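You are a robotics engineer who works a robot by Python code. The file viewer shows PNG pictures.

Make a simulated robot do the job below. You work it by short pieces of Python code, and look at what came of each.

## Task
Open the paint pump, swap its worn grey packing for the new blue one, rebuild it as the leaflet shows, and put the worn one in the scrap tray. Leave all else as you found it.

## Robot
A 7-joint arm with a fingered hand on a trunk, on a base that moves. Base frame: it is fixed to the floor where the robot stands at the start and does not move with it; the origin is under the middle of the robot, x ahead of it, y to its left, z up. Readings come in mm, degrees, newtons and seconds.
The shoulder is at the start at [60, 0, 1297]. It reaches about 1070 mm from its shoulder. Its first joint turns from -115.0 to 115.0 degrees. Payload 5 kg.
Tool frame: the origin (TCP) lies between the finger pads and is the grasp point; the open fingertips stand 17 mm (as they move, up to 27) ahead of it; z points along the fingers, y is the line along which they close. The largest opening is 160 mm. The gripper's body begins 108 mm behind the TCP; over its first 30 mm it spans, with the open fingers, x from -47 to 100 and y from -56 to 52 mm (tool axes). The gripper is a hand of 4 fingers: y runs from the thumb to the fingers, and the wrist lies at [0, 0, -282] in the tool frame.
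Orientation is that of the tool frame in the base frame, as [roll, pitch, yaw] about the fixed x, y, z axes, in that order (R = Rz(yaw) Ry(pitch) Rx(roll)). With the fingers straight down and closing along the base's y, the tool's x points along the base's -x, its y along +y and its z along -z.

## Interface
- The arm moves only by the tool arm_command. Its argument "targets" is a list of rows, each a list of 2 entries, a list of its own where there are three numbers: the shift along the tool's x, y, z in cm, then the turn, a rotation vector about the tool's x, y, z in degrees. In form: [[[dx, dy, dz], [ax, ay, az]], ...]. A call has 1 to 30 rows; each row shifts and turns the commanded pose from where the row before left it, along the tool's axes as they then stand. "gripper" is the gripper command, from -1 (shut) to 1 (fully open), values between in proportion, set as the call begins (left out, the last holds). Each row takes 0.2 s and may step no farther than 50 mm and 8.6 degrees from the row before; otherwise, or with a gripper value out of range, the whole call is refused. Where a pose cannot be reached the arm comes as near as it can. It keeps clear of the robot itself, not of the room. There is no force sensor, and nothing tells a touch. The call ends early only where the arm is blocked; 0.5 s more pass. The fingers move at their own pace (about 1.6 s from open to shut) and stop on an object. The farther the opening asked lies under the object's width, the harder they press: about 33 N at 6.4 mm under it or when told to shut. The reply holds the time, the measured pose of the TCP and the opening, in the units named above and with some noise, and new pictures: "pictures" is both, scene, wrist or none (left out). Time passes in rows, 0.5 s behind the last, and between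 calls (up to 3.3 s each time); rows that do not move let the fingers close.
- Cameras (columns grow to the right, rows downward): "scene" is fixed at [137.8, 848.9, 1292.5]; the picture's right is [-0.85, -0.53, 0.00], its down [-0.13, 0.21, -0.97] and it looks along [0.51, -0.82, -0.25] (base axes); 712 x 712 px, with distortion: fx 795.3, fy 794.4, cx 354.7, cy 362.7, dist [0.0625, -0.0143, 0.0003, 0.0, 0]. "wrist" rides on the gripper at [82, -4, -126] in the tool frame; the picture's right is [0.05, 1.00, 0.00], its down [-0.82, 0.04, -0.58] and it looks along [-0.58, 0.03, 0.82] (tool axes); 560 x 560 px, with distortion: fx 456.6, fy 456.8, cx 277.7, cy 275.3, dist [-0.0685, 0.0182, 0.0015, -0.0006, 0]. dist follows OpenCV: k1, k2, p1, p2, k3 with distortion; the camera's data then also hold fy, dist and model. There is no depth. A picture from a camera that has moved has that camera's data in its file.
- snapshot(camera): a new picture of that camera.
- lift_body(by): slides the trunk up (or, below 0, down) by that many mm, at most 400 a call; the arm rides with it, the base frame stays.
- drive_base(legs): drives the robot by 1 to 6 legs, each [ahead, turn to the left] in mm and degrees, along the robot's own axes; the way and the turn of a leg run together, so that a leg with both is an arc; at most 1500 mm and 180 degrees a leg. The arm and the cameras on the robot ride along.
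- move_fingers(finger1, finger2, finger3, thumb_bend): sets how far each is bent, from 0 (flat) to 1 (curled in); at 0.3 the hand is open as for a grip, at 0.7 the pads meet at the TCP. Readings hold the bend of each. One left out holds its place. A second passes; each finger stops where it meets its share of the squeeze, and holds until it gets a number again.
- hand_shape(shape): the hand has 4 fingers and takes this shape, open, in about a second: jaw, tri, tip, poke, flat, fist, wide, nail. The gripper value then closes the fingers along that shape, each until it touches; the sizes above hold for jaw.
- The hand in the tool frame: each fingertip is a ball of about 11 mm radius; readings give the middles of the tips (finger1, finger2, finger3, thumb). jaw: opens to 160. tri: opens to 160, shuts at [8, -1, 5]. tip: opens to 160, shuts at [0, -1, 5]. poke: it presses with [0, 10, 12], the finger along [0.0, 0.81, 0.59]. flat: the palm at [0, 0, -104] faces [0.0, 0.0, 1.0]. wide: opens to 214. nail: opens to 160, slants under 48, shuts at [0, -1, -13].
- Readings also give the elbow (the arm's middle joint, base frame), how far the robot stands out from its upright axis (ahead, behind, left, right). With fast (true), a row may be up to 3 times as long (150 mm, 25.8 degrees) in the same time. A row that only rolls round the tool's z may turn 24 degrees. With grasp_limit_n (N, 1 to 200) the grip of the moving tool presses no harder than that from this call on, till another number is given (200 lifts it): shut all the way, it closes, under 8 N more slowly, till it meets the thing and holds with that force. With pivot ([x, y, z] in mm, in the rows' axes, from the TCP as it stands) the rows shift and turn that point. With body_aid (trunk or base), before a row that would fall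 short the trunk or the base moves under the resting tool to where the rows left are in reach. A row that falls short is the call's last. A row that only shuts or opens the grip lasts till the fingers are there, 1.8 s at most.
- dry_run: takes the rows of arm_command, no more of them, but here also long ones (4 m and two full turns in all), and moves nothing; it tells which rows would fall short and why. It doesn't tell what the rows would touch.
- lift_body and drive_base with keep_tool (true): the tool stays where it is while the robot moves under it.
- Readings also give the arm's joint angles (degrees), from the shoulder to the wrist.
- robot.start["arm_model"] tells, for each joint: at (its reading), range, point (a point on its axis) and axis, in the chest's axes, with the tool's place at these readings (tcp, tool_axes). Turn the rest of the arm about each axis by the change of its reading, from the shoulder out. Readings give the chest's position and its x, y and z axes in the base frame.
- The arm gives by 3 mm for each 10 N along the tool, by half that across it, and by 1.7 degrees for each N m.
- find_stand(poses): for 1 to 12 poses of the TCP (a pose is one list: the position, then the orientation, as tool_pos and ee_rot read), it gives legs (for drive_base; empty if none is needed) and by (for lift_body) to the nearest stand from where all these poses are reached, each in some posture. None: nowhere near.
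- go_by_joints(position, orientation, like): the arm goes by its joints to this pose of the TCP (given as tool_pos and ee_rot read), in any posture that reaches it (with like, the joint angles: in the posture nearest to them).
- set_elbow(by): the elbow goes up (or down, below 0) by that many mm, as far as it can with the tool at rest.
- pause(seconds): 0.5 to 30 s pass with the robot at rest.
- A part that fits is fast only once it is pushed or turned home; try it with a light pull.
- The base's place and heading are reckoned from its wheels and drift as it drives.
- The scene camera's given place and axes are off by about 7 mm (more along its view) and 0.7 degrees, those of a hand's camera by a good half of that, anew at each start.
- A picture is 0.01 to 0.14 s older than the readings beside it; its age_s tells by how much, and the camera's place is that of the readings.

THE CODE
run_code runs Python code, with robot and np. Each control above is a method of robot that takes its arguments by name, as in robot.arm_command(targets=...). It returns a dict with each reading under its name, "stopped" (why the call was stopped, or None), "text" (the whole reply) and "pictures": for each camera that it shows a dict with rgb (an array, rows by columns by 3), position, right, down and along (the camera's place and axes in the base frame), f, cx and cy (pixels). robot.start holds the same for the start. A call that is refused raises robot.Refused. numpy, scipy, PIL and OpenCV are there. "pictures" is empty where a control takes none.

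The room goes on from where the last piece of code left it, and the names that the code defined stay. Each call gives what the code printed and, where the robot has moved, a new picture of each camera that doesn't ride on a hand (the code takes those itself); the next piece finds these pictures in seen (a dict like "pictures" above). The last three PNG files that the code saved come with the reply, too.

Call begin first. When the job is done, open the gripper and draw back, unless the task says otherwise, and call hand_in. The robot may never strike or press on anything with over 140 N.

Request:
begin()

```text
The code runs in /workdir/runs/start0.
time: 0.0
tool_pos: [146.4, -462.4, 1192.2]
ee_rot: [180.0, 0.0, -180.0]
width: 160.0
shape: jaw
bend: [0.3, 0.3, 0.3, 0.3]
fingertips: [[30.1, 90.4, 6.6], [0.0, 88.9, 7.4], [-30.3, 90.0, 7.0], [0.0, -92.3, 4.7]]
joint angles: [48.2, 15.5, -35.6, 111.6, -7.2, 65.9, 163.2]
elbow: [131.4, -117.0, 1656.5]
trunk travel left (down, up): [-906.0, 84.0]
robot x, y, heading: [1.5, 1.3, -0.1]
stands out: [302.0, 302.0, 345.0, 572.0]
chest position: [0.4, -0.2, 1296.2]
chest axes: [[1.0, 0.0, 0.0], [0.0, 1.0, 0.0001], [0.0, -0.0001, 1.0]]
at 0 s; pictures: scene
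```

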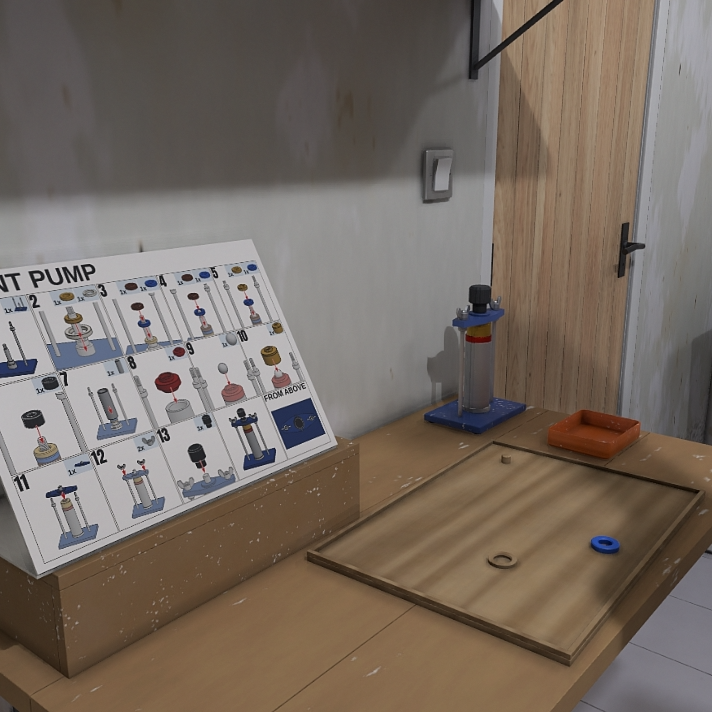

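```python
print(robot.start.keys())
for k,v in robot.start.items():
    if k not in('pictures',): print(k, v)
from PIL import Image
s=robot.snapshot(camera='scene')
print(s.keys())
p=s['pictures']['scene']
print({k:v for k,v in p.items() if k!='rgb'})
im=Image.fromarray(p['rgb'])
im.crop((0,230,356,586)).resize((1424,1424),Image.LANCZOS).save('a.png')
im.crop((400,260,660,460)).resize((1300,1000),Image.LANCZOS).save('b.png')
w=robot.snapshot(camera='wrist')
p=w['pictures']['wrist']
print({k:v for k,v in p.items() if k!='rgb'})
Image.fromarray(p['rgb']).save('c.png')
```

```text
dict_keys(['stopped', 'text', 'time', 'tool_pos', 'ee_rot', 'width', 'shape', 'bend', 'fingertips', 'joint angles', 'elbow', 'trunk travel left (down, up)', 'robot x, y, heading', 'stands out', 'chest position', 'chest axes', 'pictures', 'arm_model'])
stopped None
text time: 0.0
tool_pos: [146.4, -462.4, 1192.2]
ee_rot: [180.0, 0.0, -180.0]
width: 160.0
shape: jaw
bend: [0.3, 0.3, 0.3, 0.3]
fingertips: [[30.1, 90.4, 6.6], [0.0, 88.9, 7.4], [-30.3, 90.0, 7.0], [0.0, -92.3, 4.7]]
joint angles: [48.2, 15.5, -35.6, 111.6, -7.2, 65.9, 163.2]
elbow: [131.4, -117.0, 1656.5]
trunk travel left (down, up): [-906.0, 84.0]
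robot x, y, heading: [1.5, 1.3, -0.1]
stands out: [302.0, 302.0, 345.0, 572.0]
chest position: [0.4, -0.2, 1296.2]
chest axes: [[1.0, 0.0, 0.0], [0.0, 1.0, 0.0001], [0.0, -0.0001, 1.0]]
time 0.0
tool_pos [146.4, -462.4, 1192.2]
ee_rot [180.0, 0.0, -180.0]
width 160.0
shape jaw
bend [0.3, 0.3, 0.3, 0.3]
fingertips [[30.1, 90.4, 6.6], [0.0, 88.9, 7.4], [-30.3, 90.0, 7.0], [0.0, -92.3, 4.7]]
joint angles [48.2, 15.5, -35.6, 111.6, -7.2, 65.9, 163.2]
elbow [131.4, -117.0, 1656.5]
trunk travel left (down, up) [-906.0, 84.0]
robot x, y, heading [1.5, 1.3, -0.1]
stands out [302.0, 302.0, 345.0, 572.0]
chest position [0.4, -0.2, 1296.2]
chest axes [[1.0, 0.0, 0.0], [0.0, 1.0, 0.0001], [0.0, -0.0001, 1.0]]
arm_model {'at': [48.17, 15.45, -35.6, 111.58, -7.22, 65.91, 163.22], 'range': [[-112.0, 112.0], [-18.0, 155.0], [-147.0, 147.0], [2.0, 147.0], [-164.0, 164.0], [-164.0, 164.0], [-172.0, 172.0]], 'point': [[60.0, 0.1, -99.9], [60.0, 0.1, 0.1], [80.6, -22.9, 111.9], [132.3, -115.1, 364.4], [142.3, -241.1, 326.7], [146.9, -463.3, 178.1], [146.9, -463.3, 108.1]], 'axis': [[0.0, -0.0001, -1.0], [0.7452, 0.6669, 0.0], [0.1777, -0.1985, 0.9639], [0.9801, 0.1241, -0.1551], [0.0173, -0.831, -0.556], [0.829, -0.25, -0.5002], [-0.0002, -0.0004, -1.0]], 'slides': [False, False, False, False, False, False, False], 'tcp': [146.8, -463.4, -103.6], 'tool_axes': [[-1.0, -0.0002, 0.0002], [-0.0002, 1.0, -0.0004], [-0.0002, -0.0004, -1.0]]}
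dict_keys(['stopped', 'text', 'taken', 'pictures'])
{'position': array([ 137.8,  848.9, 1292.5]), 'right': array([-0.8511, -0.5251,  0.    ]), 'down': array([-0.1311,  0.2125, -0.9683]), 'along': array([ 0.5084, -0.8241, -0.2497]), 'f': 795.3, 'cx': 354.7, 'cy': 362.7, 'fy': 794.4, 'dist': array([ 0.0625, -0.0143,  0.0003,  0.    ,  0.    ]), 'model': 'radial', 'age_s': 0.043}
{'position': array([  64.8, -469.3, 1318.4]), 'right': array([-0.0523,  0.9987, -0.0012]), 'down': array([0.8154, 0.0434, 0.5773]), 'along': array([ 0.5766,  0.0292, -0.8165]), 'f': 456.6, 'cx': 277.7, 'cy': 275.3, 'fy': 456.8, 'dist': array([-0.0685,  0.0182,  0.0015, -0.0006,  0.    ]), 'model': 'radial', 'age_s': 0.046}
at 0 s; pictures: a.png, b.png, c.png
```

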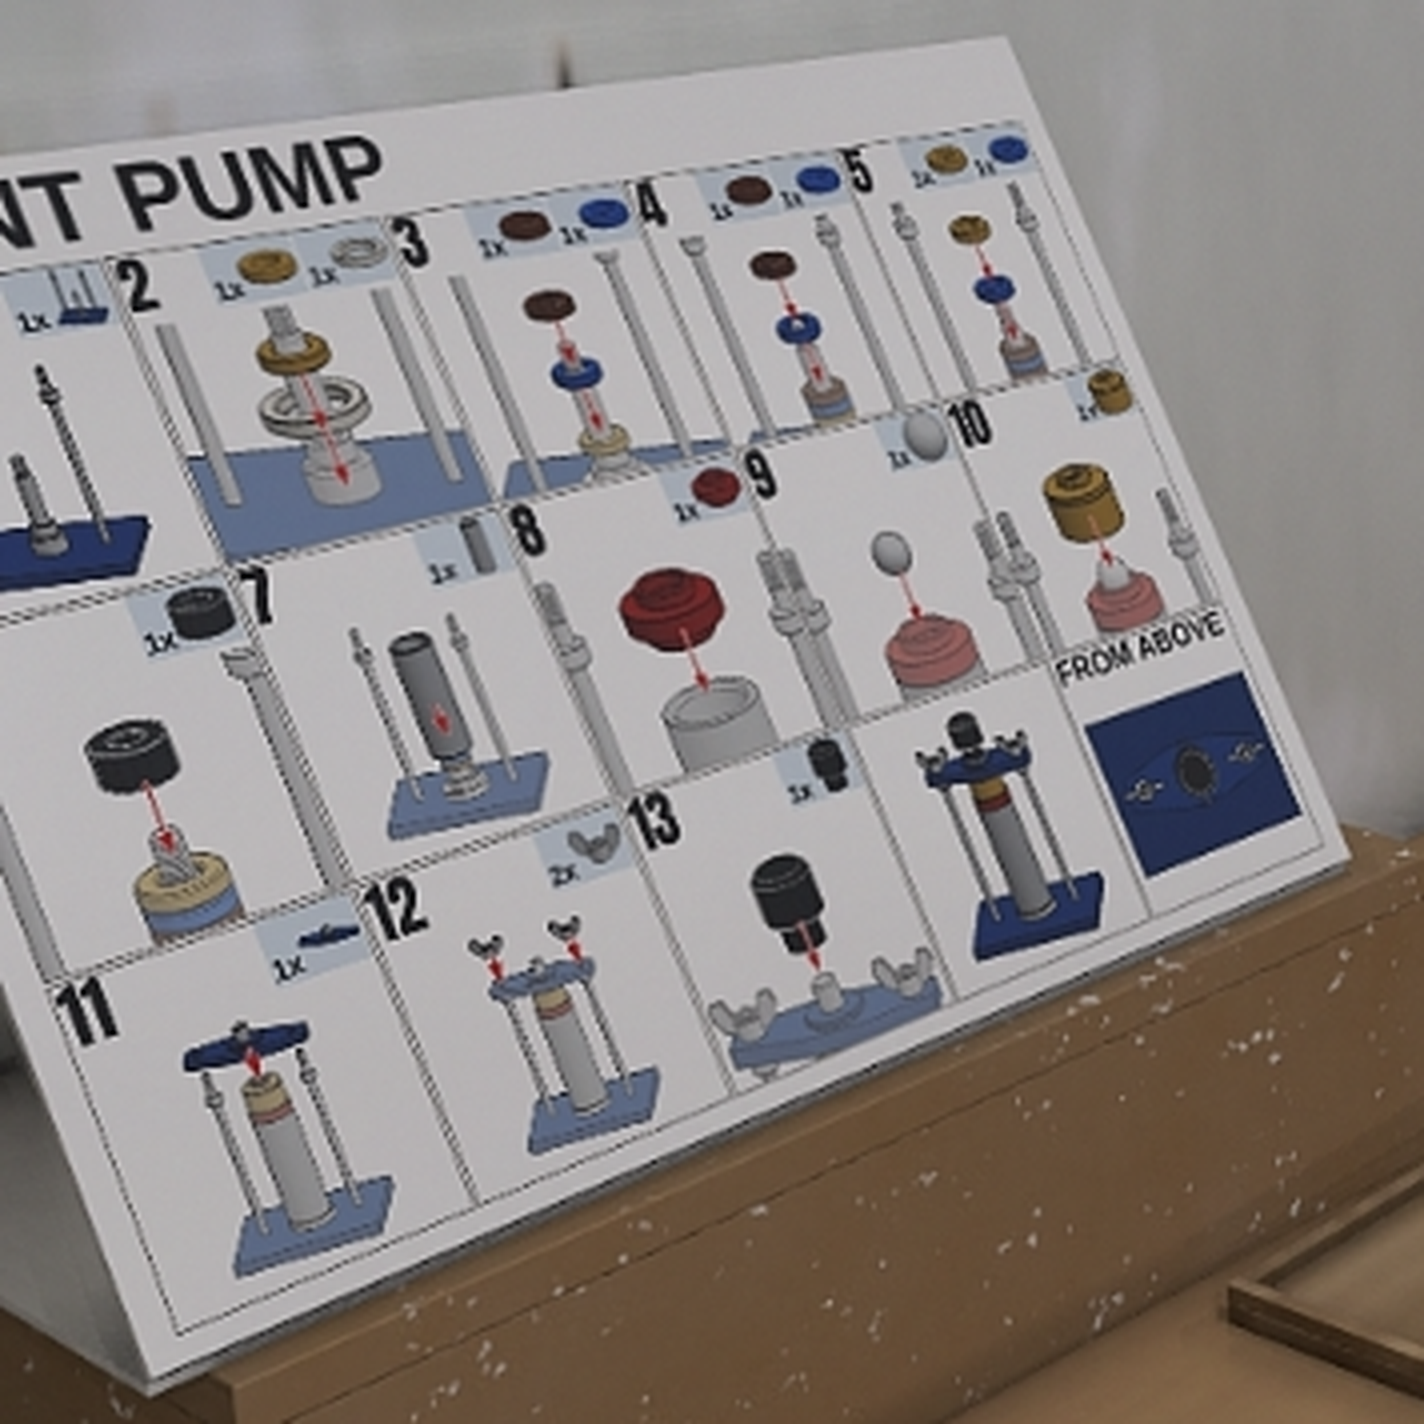

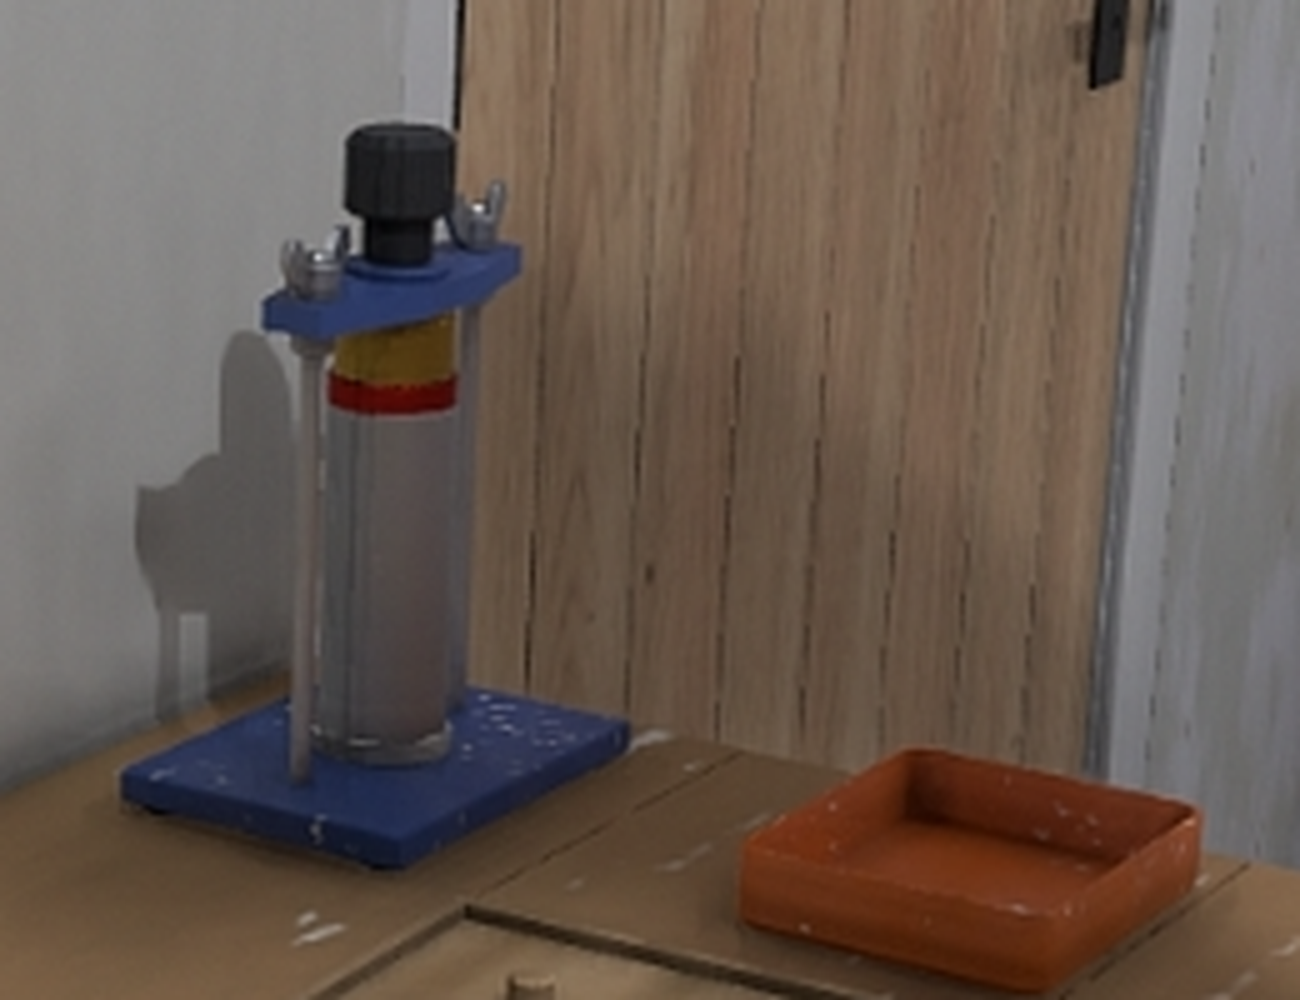

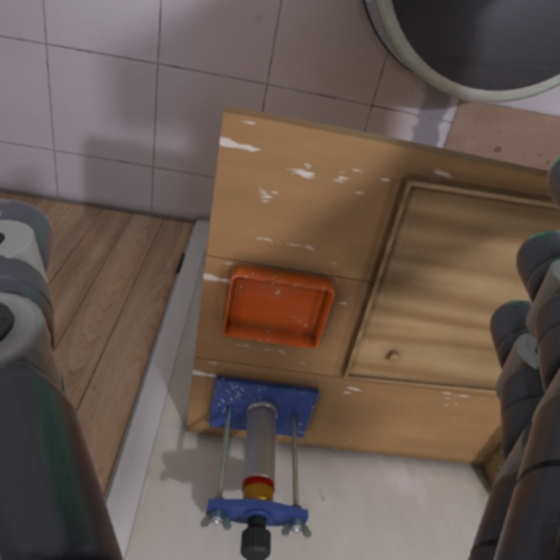

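```python
import cv2, json
from scipy.spatial.transform import Rotation as Rot
from PIL import Image, ImageDraw
np.set_printoptions(precision=1, suppress=True)
def K_(p): return np.array([[p['f'],0,p['cx']],[0,p['fy'],p['cy']],[0,0,1.]])
def Rc_(p): return np.array([p['right'],p['down'],p['along']],float)
def ray(p,uv):
    n=cv2.undistortPoints(np.array([[uv]],float),K_(p),np.array(p['dist'],float))[0,0]
    d=Rc_(p).T@np.array([n[0],n[1],1.]); return np.array(p['position'],float), d/np.linalg.norm(d)
def proj(p,X):
    X=np.atleast_2d(np.array(X,float)); c=(X-np.array(p['position']))@Rc_(p).T
    uv,_=cv2.projectPoints(c,np.zeros(3),np.zeros(3),K_(p),np.array(p['dist'],float))
    return uv[:,0,:].squeeze()
def atz(p,uv,z):
    o,d=ray(p,uv); return o+d*(z-o[2])/d[2]
def tri(obs):
    A=np.zeros((3,3));b=np.zeros(3);rs=[]
    for p,uv in obs:
        o,d=ray(p,uv);M=np.eye(3)-np.outer(d,d);A+=M;b+=M@o;rs.append((o,M))
    X=np.linalg.solve(A,b)
    return X,[round(float(np.linalg.norm(M@(X-o))),1) for o,M in rs]
S0=s['pictures']['scene'];W0=w['pictures']['wrist']
for n,a,b in [('cap top',(480,287),(256,553)),('peg',(506,457),(393,354)),('tray corner',(494,441),(345,376)),('tray corner2',(704,491),(407,179)),('base corner',(480,428),(318,390)),('base corner2',(525,405),(216,378))]:
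    print(n,tri([(S0,a),(W0,b)]))
```

```text
cap top (array([ 684. , -464.8, 1063.6]), [6.0, 6.0])
peg (array([ 547.6, -271.8,  834.5]), [5.1, 5.1])
tray corner (array([ 595.9, -337.5,  833.5]), [2.5, 2.5])
tray corner2 (array([ 269.6, -310.6,  831. ]), [3.3, 3.3])
base corner (array([ 634.8, -375.7,  834.5]), [6.2, 6.2])
base corner2 (array([ 613.1, -537.8,  836.5]), [6.1, 6.1])
at 0 s; pictures: none, as the robot has not moved
```

```python
for n,uv in [('bench corner',(225,108)),('bench edge',(550,165)),('bench back corner',(186,431)),('back',(480,462)),('scrap',(232,266)),('scrap',(335,280)),('scrap',(318,347)),('scrap',(224,335))]:
    print(n,atz(W0,uv,825))
for n,uv in [('ring',(502,561)),('blue',(605,545)),('tray',(307,556)),('tray',(569,662)),('riser',(68,676)),('riser',(359,519)),('edge',(575,712)),('edge',(712,545))]:
    print(n,atz(S0,uv,828))
for z in [900,920,940]:
  print(z,atz(S0,(58,574),z),atz(S0,(359,444),z),atz(S0,(37,576),z),atz(S0,(337,446),z))
print(robot.dry_run.__doc__)
```

```text
bench corner [ 199.2 -518.8  825. ]
bench edge [ 240.1 -145.1  825. ]
bench back corner [ 757.6 -595.7  825. ]
back [830.2 -40.7 825. ]
scrap [ 401.5 -512.   825. ]
scrap [ 416.8 -374.9  825. ]
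scrap [ 540.7 -384.8  825. ]
scrap [ 524.  -524.4  825. ]
ring [440.4  25.9 828. ]
blue [348.5 -79.9 828. ]
tray [643.6 138.1 828. ]
tray [315.4 175.  828. ]
riser [701.9 436.3 828. ]
riser [642.8  19.4 828. ]
edge [290.3 241.  828. ]
edge [ 238.8 -150.8  828. ]
900 [751.1 401.3 900. ] [689.8 -57.4 900. ] [765.2 414.  900. ] [711.9 -34.3 900. ]
920 [719.8 424.1 920. ] [661.6 -11.2 920. ] [733.3 436.1 920. ] [682.6  10.7 920. ]
940 [688.6 446.9 940. ] [633.5  35.  940. ] [701.3 458.3 940. ] [653.4  55.7 940. ]
None
at 0 s; pictures: none, as the robot has not moved
```

```python
def RPY(r): return Rot.from_euler('xyz',r,degrees=True).as_matrix()
def Rz(a): return Rot.from_euler('z',a,degrees=True).as_matrix()
def Ry(a): return Rot.from_euler('y',a,degrees=True).as_matrix()
def Rx(a): return Rot.from_euler('x',a,degrees=True).as_matrix()
RD=np.diag([-1.,1,-1])
def down(yaw=0): return Rz(yaw)@RD
class St: pass
st=St(); st.last=robot.start; st.p=np.array(robot.start['tool_pos']); st.R=RPY(robot.start['ee_rot'])
def upd(r,sync=False):
    st.last=r
    if sync: st.p=np.array(r['tool_pos'],float); st.R=RPY(r['ee_rot'])
    return r
def meas(): return np.array(st.last['tool_pos'],float),RPY(st.last['ee_rot'])
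def rows_to(p0,R0,p1,R1,step=40,astep=8):
    rv=Rot.from_matrix(R0.T@R1).as_rotvec(degrees=True)
    n=int(max(1,np.ceil(np.linalg.norm(p1-p0)/step-1e-9),np.ceil(np.linalg.norm(rv)/astep-1e-9)))
    out=[];R=R0
    for i in range(n):
        out.append([list(map(float,R.T@(p1-p0)/n/10)),list(map(float,rv/n))])
        R=R@Rot.from_rotvec(rv/n,degrees=True).as_matrix()
    return out
def rep(r=None):
    r=r or st.last
    p,R=np.array(r['tool_pos']),RPY(r['ee_rot'])
    e=Rot.from_matrix(R@st.R.T).as_rotvec(degrees=True)
    print('t',r['time'],'pos',r['tool_pos'],'rot',r['ee_rot'],'err',p-st.p,e,'w',r['width'],'q',r['joint angles'],'elb',r['elbow'],'stop',r['stopped'])
def send(rows,**kw):
    r=None
    for i in range(0,len(rows),30):
        r=upd(robot.arm_command(targets=rows[i:i+30],**kw))
        if r['stopped']: break
    return r
def go(p=None,R=None,step=40,astep=8,quiet=False,**kw):
    p=st.p.copy() if p is None else np.array(p,float); R=st.R if R is None else R
    r=send(rows_to(st.p,st.R,p,R,step,astep),**kw)
    st.p,st.R=p,R
    if r['stopped']:
        print('STOPPED',r['text']); upd(r,True)
    if not quiet: rep(r)
    return r
def dry(p,R):
    r=robot.dry_run(targets=rows_to(st.p,st.R,np.array(p,float),R,400,60)); print(r['text'])
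def snap(c='wrist'): return robot.snapshot(camera=c)['pictures'][c]
def show(p,name='a.png',box=None,k=2,flip=False):
    im=Image.fromarray(p['rgb'])
    if box: im=im.crop(box)
    im=im.resize((int(im.width*k),int(im.height*k)),Image.BICUBIC)
    if flip: im=im.rotate(180)
    im.save(name)
CAM=np.array([82,-4,-126.])
dry([500,-300,1250],down(0))
r=go([200,-440,1220],down(0)); print(r['text'])
r=go([260,-400,1250],down(0))
```

```text
every row is in reach
fingertips at the last pose, as now bent (base frame): [[470.0, -211.0, 1244.0], [500.0, -211.0, 1244.0], [530.0, -211.0, 1244.0], [500.0, -393.0, 1247.0]]
t 0.9 pos [199.5, -440.8, 1219.8] rot [-179.9, -0.1, -180.0] err [-0.5 -0.8 -0.2] [-0.1  0.1  0. ] w 160.0 q [41.1, 11.7, -34.8, 111.3, -11.5, 69.5, 171.6] elb [128.7, -88.8, 1668.5] stop None
time: 0.9
tool_pos: [199.5, -440.8, 1219.8]
ee_rot: [-179.9, -0.1, -180.0]
width: 160.0
shape: jaw
bend: [0.3, 0.3, 0.3, 0.3]
fingertips: [[29.8, 90.7, 5.8], [0.5, 90.6, 5.8], [-30.5, 89.7, 5.8], [0.0, -92.3, 4.7]]
joint angles: [41.1, 11.7, -34.8, 111.3, -11.5, 69.5, 171.6]
elbow: [128.7, -88.8, 1668.5]
joints allow a turn about the tool's z of: [0.0, -350.0]
trunk travel left (down, up): [-906.0, 84.0]
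robot x, y, heading: [1.5, 1.3, -0.1]
stands out: [302.0, 302.0, 345.0, 549.0]
chest position: [0.4, -0.5, 1296.1]
chest axes: [[1.0, 0.0, 0.0], [0.0, 1.0, 0.0003], [0.0, -0.0003, 1.0]]
t 2.2 pos [258.9, -402.5, 1250.5] rot [-179.9, 0.0, -180.0] err [-1.1 -2.5  0.5] [-0.1 -0.   0. ] w 160.0 q [4.0, 13.4, -66.7, 111.0, -7.6, 75.7, 172.7] elb [163.0, -44.3, 1668.3] stop None
at 2 s; pictures: scene
```

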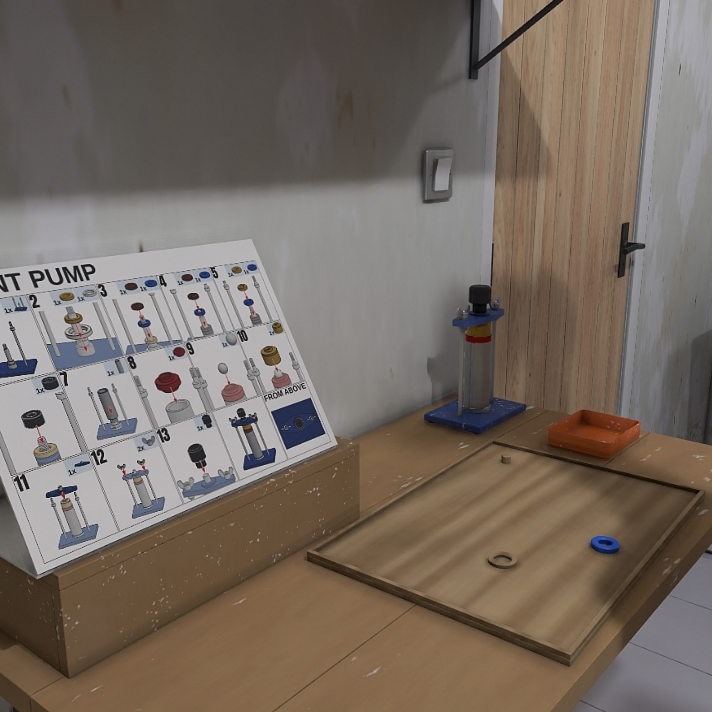

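```python
AM=robot.start['arm_model']
def fk(q,chest=None,full=False):
    chest=np.array(st.last['chest position']) if chest is None else np.array(chest)
    CA=np.array(st.last['chest axes']).T
    R=np.eye(3);t=np.zeros(3);pts=[]
    for i in range(7):
        a=np.array(AM['axis'][i]);a=a/np.linalg.norm(a);pt=np.array(AM['point'][i])
        pts.append(CA@(R@pt+t)+chest)
        Ri=Rot.from_rotvec(a*(q[i]-AM['at'][i]),degrees=True).as_matrix()
        t=R@(pt-Ri@pt)+t;R=R@Ri
    p=CA@(R@np.array(AM['tcp'])+t)+chest;RR=CA@R@np.array(AM['tool_axes']).T
    return (p,RR,np.array(pts)) if full else (p,RR)
print(fk(st.last['joint angles'],full=True))
def onplane(p,uv,P0,n):
    o,d=ray(p,uv);n=np.array(n,float);return o+d*((np.array(P0)-o)@n)/(d@n)
wn=np.array([1,-0.12,0]);
b=onplane(S0,(473,76),[770,-596,0],wn);print(b)
print(onplane(S0,(560,0),b,[0.12,1,0]), onplane(S0,(473,0),[770,-596,0],wn))
print(onplane(S0,(438,175),[770,-596,0],wn))
```

```text
(array([ 260. , -402.1, 1250.7]), array([[-1.,  0., -0.],
       [ 0.,  1., -0.],
       [ 0., -0., -1.]]), array([[  60.1,   -0.3, 1195.9],
       [  60.1,   -0.3, 1295.9],
       [  86.9,   -2.2, 1408.7],
       [ 162.2,  -43.9, 1668.6],
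       [ 202.4, -167.9, 1648.5],
       [ 260. , -401.7, 1532.4],
       [ 260. , -401.8, 1462.4]]))
[ 770.7 -590.5 1435. ]
[ 611.1 -571.3 1543. ] [ 771.9 -579.8 1560.1]
[ 783.6 -482.8 1261.3]
at 2 s; pictures: none, as the robot has not moved
```

```python
r=go([340,-300,1200],down(90))
r=go([420,-100,1150],down(180))
def look(along,up=[0,0,1]):
    a=np.array(along,float);a/=np.linalg.norm(a);u=np.array(up,float);u=u-a*(u@a);u/=np.linalg.norm(u)
    z=0.816*a+0.578*u;x=-0.578*a+0.816*u;z/=np.linalg.norm(z);x-=z*(x@z);x/=np.linalg.norm(x)
    return np.array([x,np.cross(z,x),z]).T
RL=look(Rz(-6.5)@[np.cos(np.radians(35)),0,-np.sin(np.radians(35))])
camp=np.array([430,270,1250.])
pL=camp-RL@CAM;print(pL,RL)
dry(pL,RL)
```

```text
t 5.1 pos [339.3, -299.3, 1200.9] rot [180.0, -0.1, -89.8] err [-0.7  0.7  0.9] [-0.1 -0.   0.2] w 160.0 q [-2.6, 6.6, -52.1, 121.5, -11.1, 63.8, 109.5] elb [127.8, -24.7, 1675.2] stop None
t 8.1 pos [419.0, -100.2, 1149.9] rot [179.9, 0.2, 0.1] err [-1.  -0.2 -0.1] [-0.1  0.2  0.1] w 160.0 q [-15.3, 4.7, -31.9, 130.5, -10.8, 53.3, 57.0] elb [128.5, -3.7, 1678.2] stop None
[ 555.2  251.7 1168.7] [[-0.  -0.1  1. ]
 [ 0.  -1.  -0.1]
 [ 1.   0.   0. ]]
would fall short: row 1, 2 (row 1: joint 4 at its end (1 is at the shoulder); short by 78.0 mm and 19.0 degrees; another posture of the arm reaches the last pose; with body_aid the robot looks for a place from which the rows are in reach)
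fingertips at the last pose, as now bent (base frame): [[551.0, 161.0, 1198.0], [551.0, 161.0, 1168.0], [551.0, 161.0, 1138.0], [570.0, 342.0, 1168.0]]
at 8 s; pictures: scene
```

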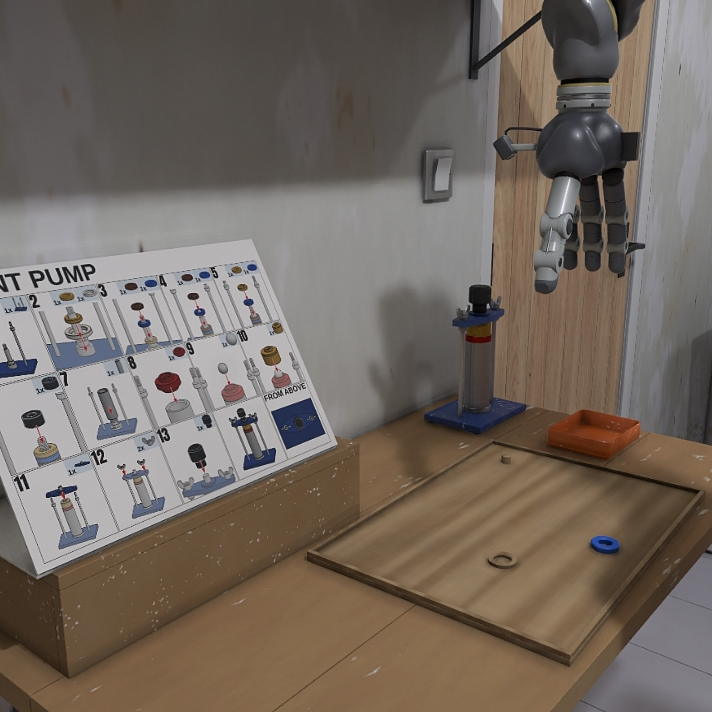

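```python
def drypath(ps):
    rows=[];p0,R0=st.p,st.R
    for p,R in ps:
        p=np.array(p,float);rr=rows_to(p0,R0,p,R,400,60);rows+=rr;p0,R0=p,R
    t=robot.dry_run(targets=rows)['text'];print(t.split('fingertips')[0]);return t.startswith('every')
ok=drypath([([450,280,1150],down(180)),(pL,RL)])
if ok:
    go([450,280,1150],down(180)); go(pL,RL)
    L0=snap();show(L0,'a.png',k=2.5)
```

```text
would fall short: row 3 (row 3: joint 1, 7 at its end (1 is at the shoulder); short by 55.0 mm and 46.0 degrees; another posture of the arm reaches the last pose; with body_aid the robot looks for a place from which the rows are in reach)
at 8 s; pictures: scene
```

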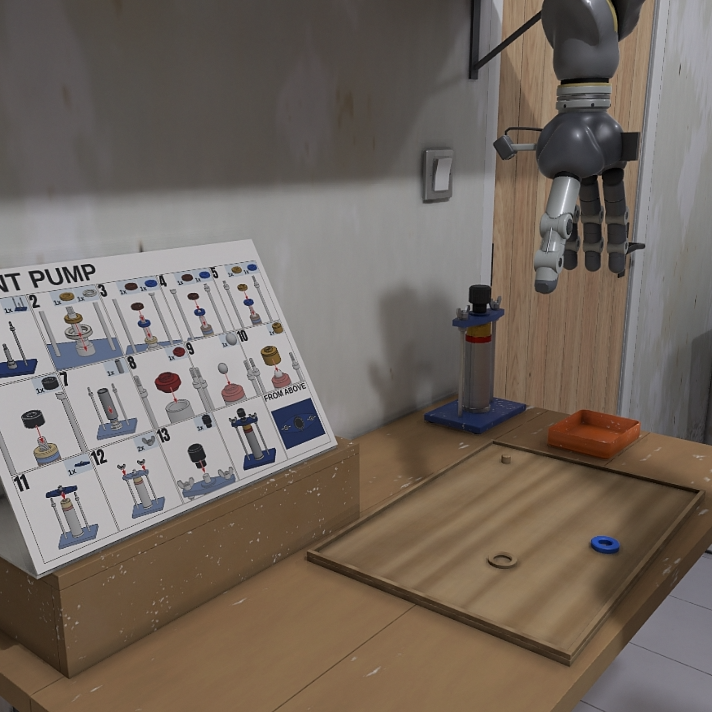

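```python
RL=look(Rz(-6.5)@[np.cos(np.radians(35)),0,-np.sin(np.radians(35))],[0,0,-1])
camp=np.array([450,270,1260.])
pL=camp-RL@CAM;print(pL,RL)
path=[([450,200,1150],down(180)),([470,250,1150],down(270)),(pL,RL)]
if drypath(path):
    for p,R in path: go(p,R)
    L0=snap();show(L0,'a.png',k=2.5,flip=True)
```

```text
[ 569.3  260.4 1169. ] [[-0.9  0.1  0.3]
 [ 0.1  1.  -0. ]
 [-0.3  0.  -0.9]]
every row is in reach

t 10.3 pos [450.4, 199.1, 1148.3] rot [179.8, 0.2, -0.2] err [ 0.4 -0.9 -1.7] [-0.2  0.2 -0.2] w 160.0 q [-38.5, 12.7, -12.5, 119.9, -11.2, 56.0, 99.0] elb [161.8, 68.8, 1667.4] stop None
t 13.1 pos [470.3, 249.6, 1149.0] rot [179.9, 0.1, 90.2] err [ 0.3 -0.4 -1. ] [-0.1 -0.1  0.2] w 160.0 q [-28.9, 17.5, 2.8, 112.7, -16.8, 58.3, 16.6] elb [195.1, 77.9, 1655.1] stop None
t 15.8 pos [568.2, 259.3, 1166.6] rot [-179.7, 19.7, 173.6] err [-1.1 -1.1 -2.4] [-0.3  0.  -0. ] w 160.0 q [-23.9, 19.5, 10.9, 109.8, -38.3, 45.2, -42.6] elb [207.3, 73.9, 1645.6] stop None
at 16 s; pictures: scene, a.png
```

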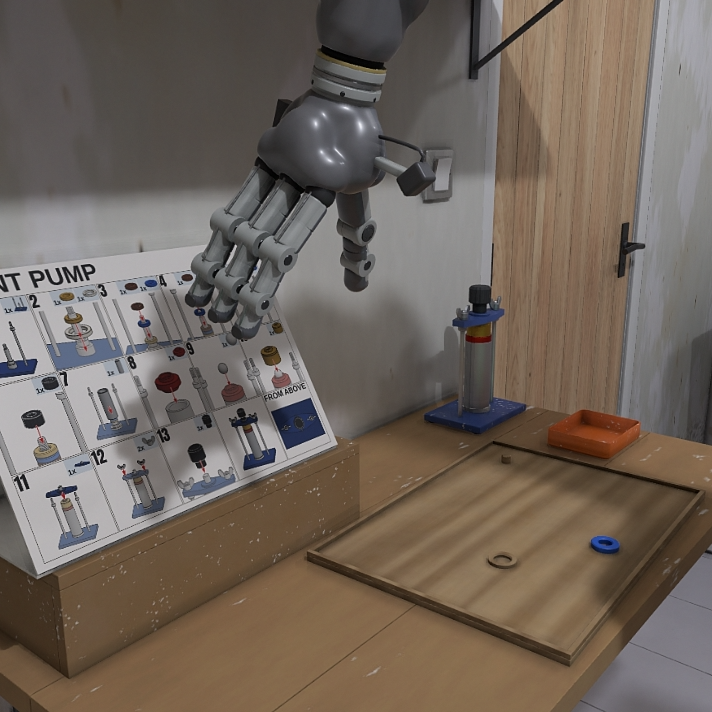

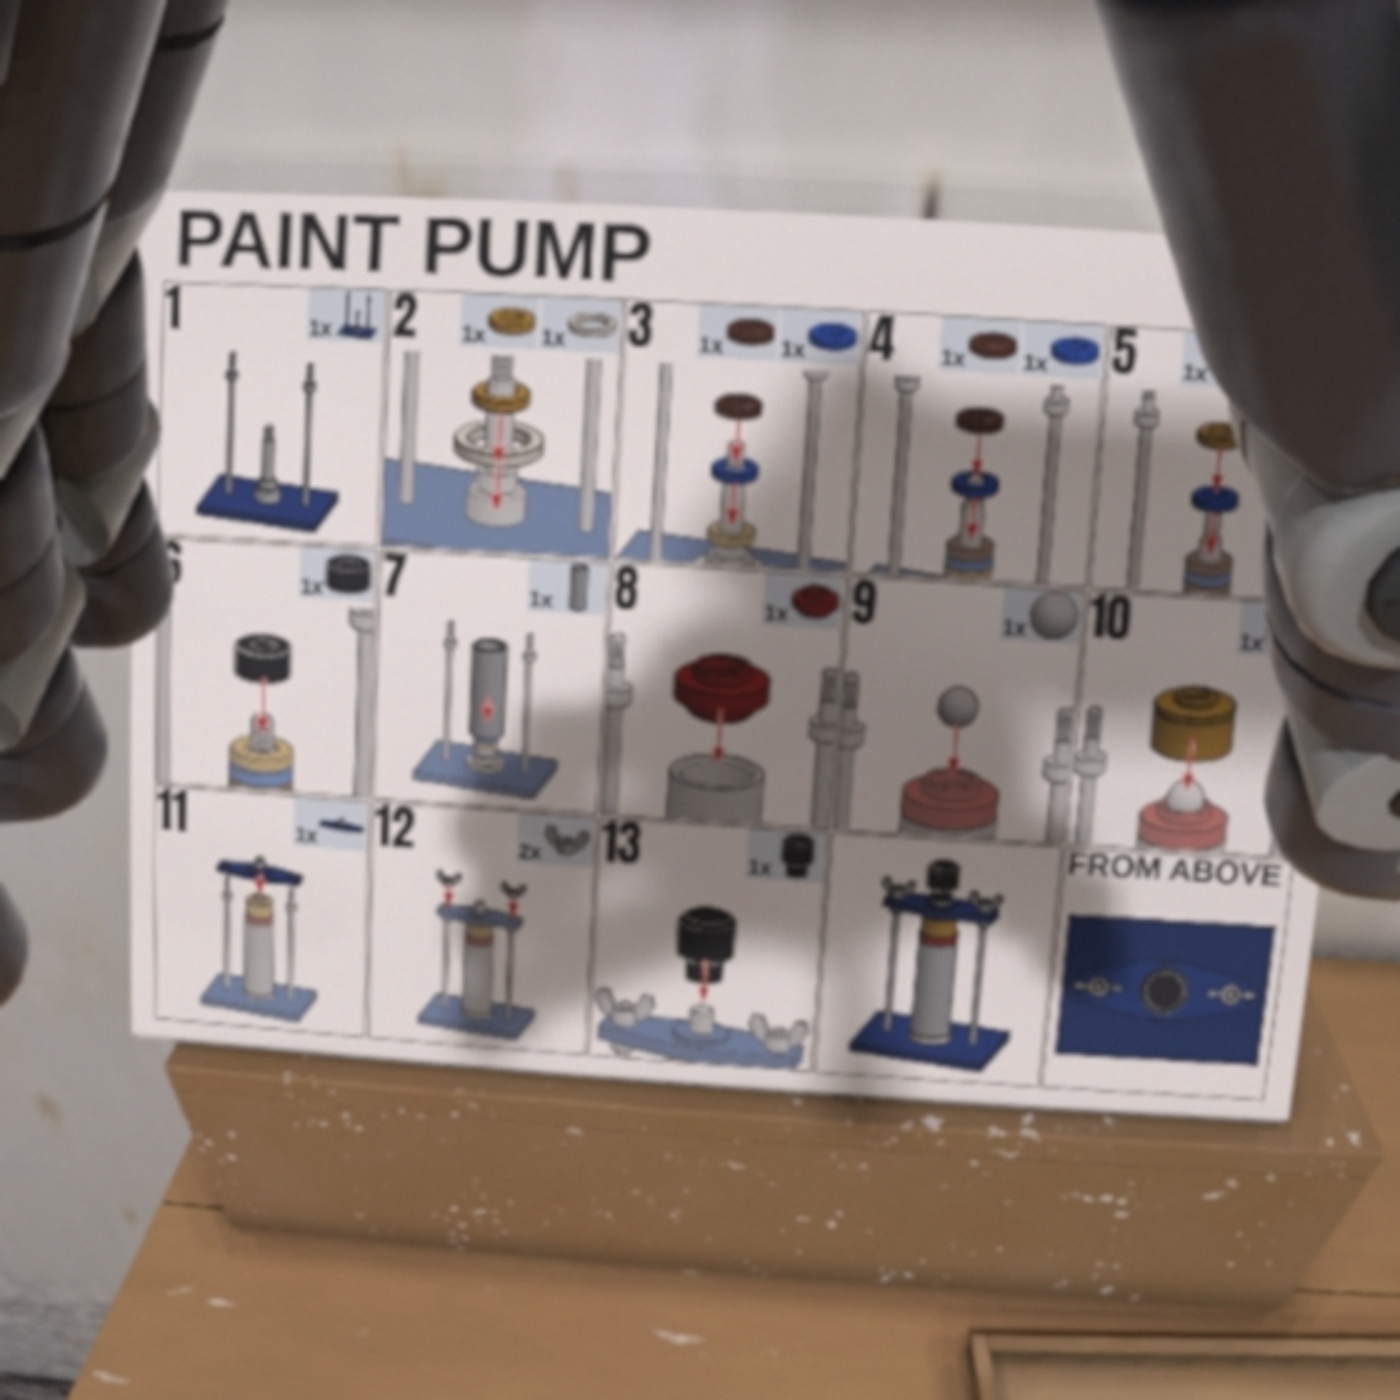

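```python
def fl(u,v,k=2.5): return (559.5-(u+.5)/k+.0,559.5-(v+.5)/k)
A,e=tri([(S0,(37,576)),(L0,fl(132,1033))]);print(A,e)
B,e=tri([(S0,(337,446)),(L0,fl(1289,1120))]);print(B,e)
C,e=tri([(S0,(188,277.5)),(L0,fl(992,346))]);print(C,e)
nL=np.cross(B-A,C-A);nL/=np.linalg.norm(nL);print(nL*100)
for uv in [(500,420),(740,420),(980,440),(1210,470),(260,660),(720,690),(1190,720),(260,900),(700,950)]:
    print(uv,onplane(L0,fl(*uv),A,nL))
```

```text
[718.3 447.1 930.2] [0.8, 0.8]
[657.5  52.4 938.6] [1.7, 1.7]
[ 796.5  154.2 1152.3] [2.6, 2.6]
[-85.9  14.3  49.1]
(500, 420) [ 804.9  308.4 1122.1]
(740, 420) [ 794.4  231.9 1125.9]
(980, 440) [ 781.3  157.5 1124.7]
(1210, 470) [ 767.5   87.  1121. ]
(260, 660) [ 777.4  392.1 1049.5]
(720, 690) [ 752.8  238.9 1051.1]
(1190, 720) [ 729.2   91.1 1052.8]
(260, 900) [737.  396.5 977.5]
(700, 950) [710.8 246.3 975.5]
at 16 s; pictures: none, as the robot has not moved
```

```python
al=Rz(-6.5)@[np.cos(np.radians(35)),0,-np.sin(np.radians(35))]
Ls=[]
for i,c in enumerate([[795,290,1100],[775,140,1100],[745,200,1030]]):
    camp=np.array(c)-al*235
    p=camp-RL@CAM
    print('clear',(p-A)@nL)
    go(p,RL); Ls.append(snap()); show(Ls[-1],'abc'[i]+'.png',k=2.5,flip=True)
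```

```text
clear 80.09947747246288
t 17.2 pos [720.7, 302.0, 1142.3] rot [-179.6, 19.4, 173.5] err [-2.4 -0.2 -1.5] [-0.3  0.3 -0.1] w 160.0 q [-22.5, 41.6, 10.3, 77.3, -39.9, 56.4, -54.6] elb [323.4, 115.1, 1559.3] stop None
clear 75.83834765114356
t 18.4 pos [701.9, 152.5, 1145.9] rot [-180.0, 19.7, 173.5] err [-1.2  0.3  2.1] [-0. -0. -0.] w 160.0 q [-7.6, 31.0, 11.9, 95.5, -34.3, 44.0, -62.0] elb [288.3, 40.6, 1609.2] stop None
clear 75.82988043628342
t 19.4 pos [672.8, 210.8, 1072.0] rot [-179.7, 19.6, 173.4] err [-0.3 -1.4 -1.8] [-0.3  0.1 -0.2] w 160.0 q [-17.2, 35.9, 7.7, 99.3, -38.0, 35.8, -46.6] elb [307.5, 81.3, 1589.3] stop None
at 19 s; pictures: scene, a.png, b.png, c.png
```

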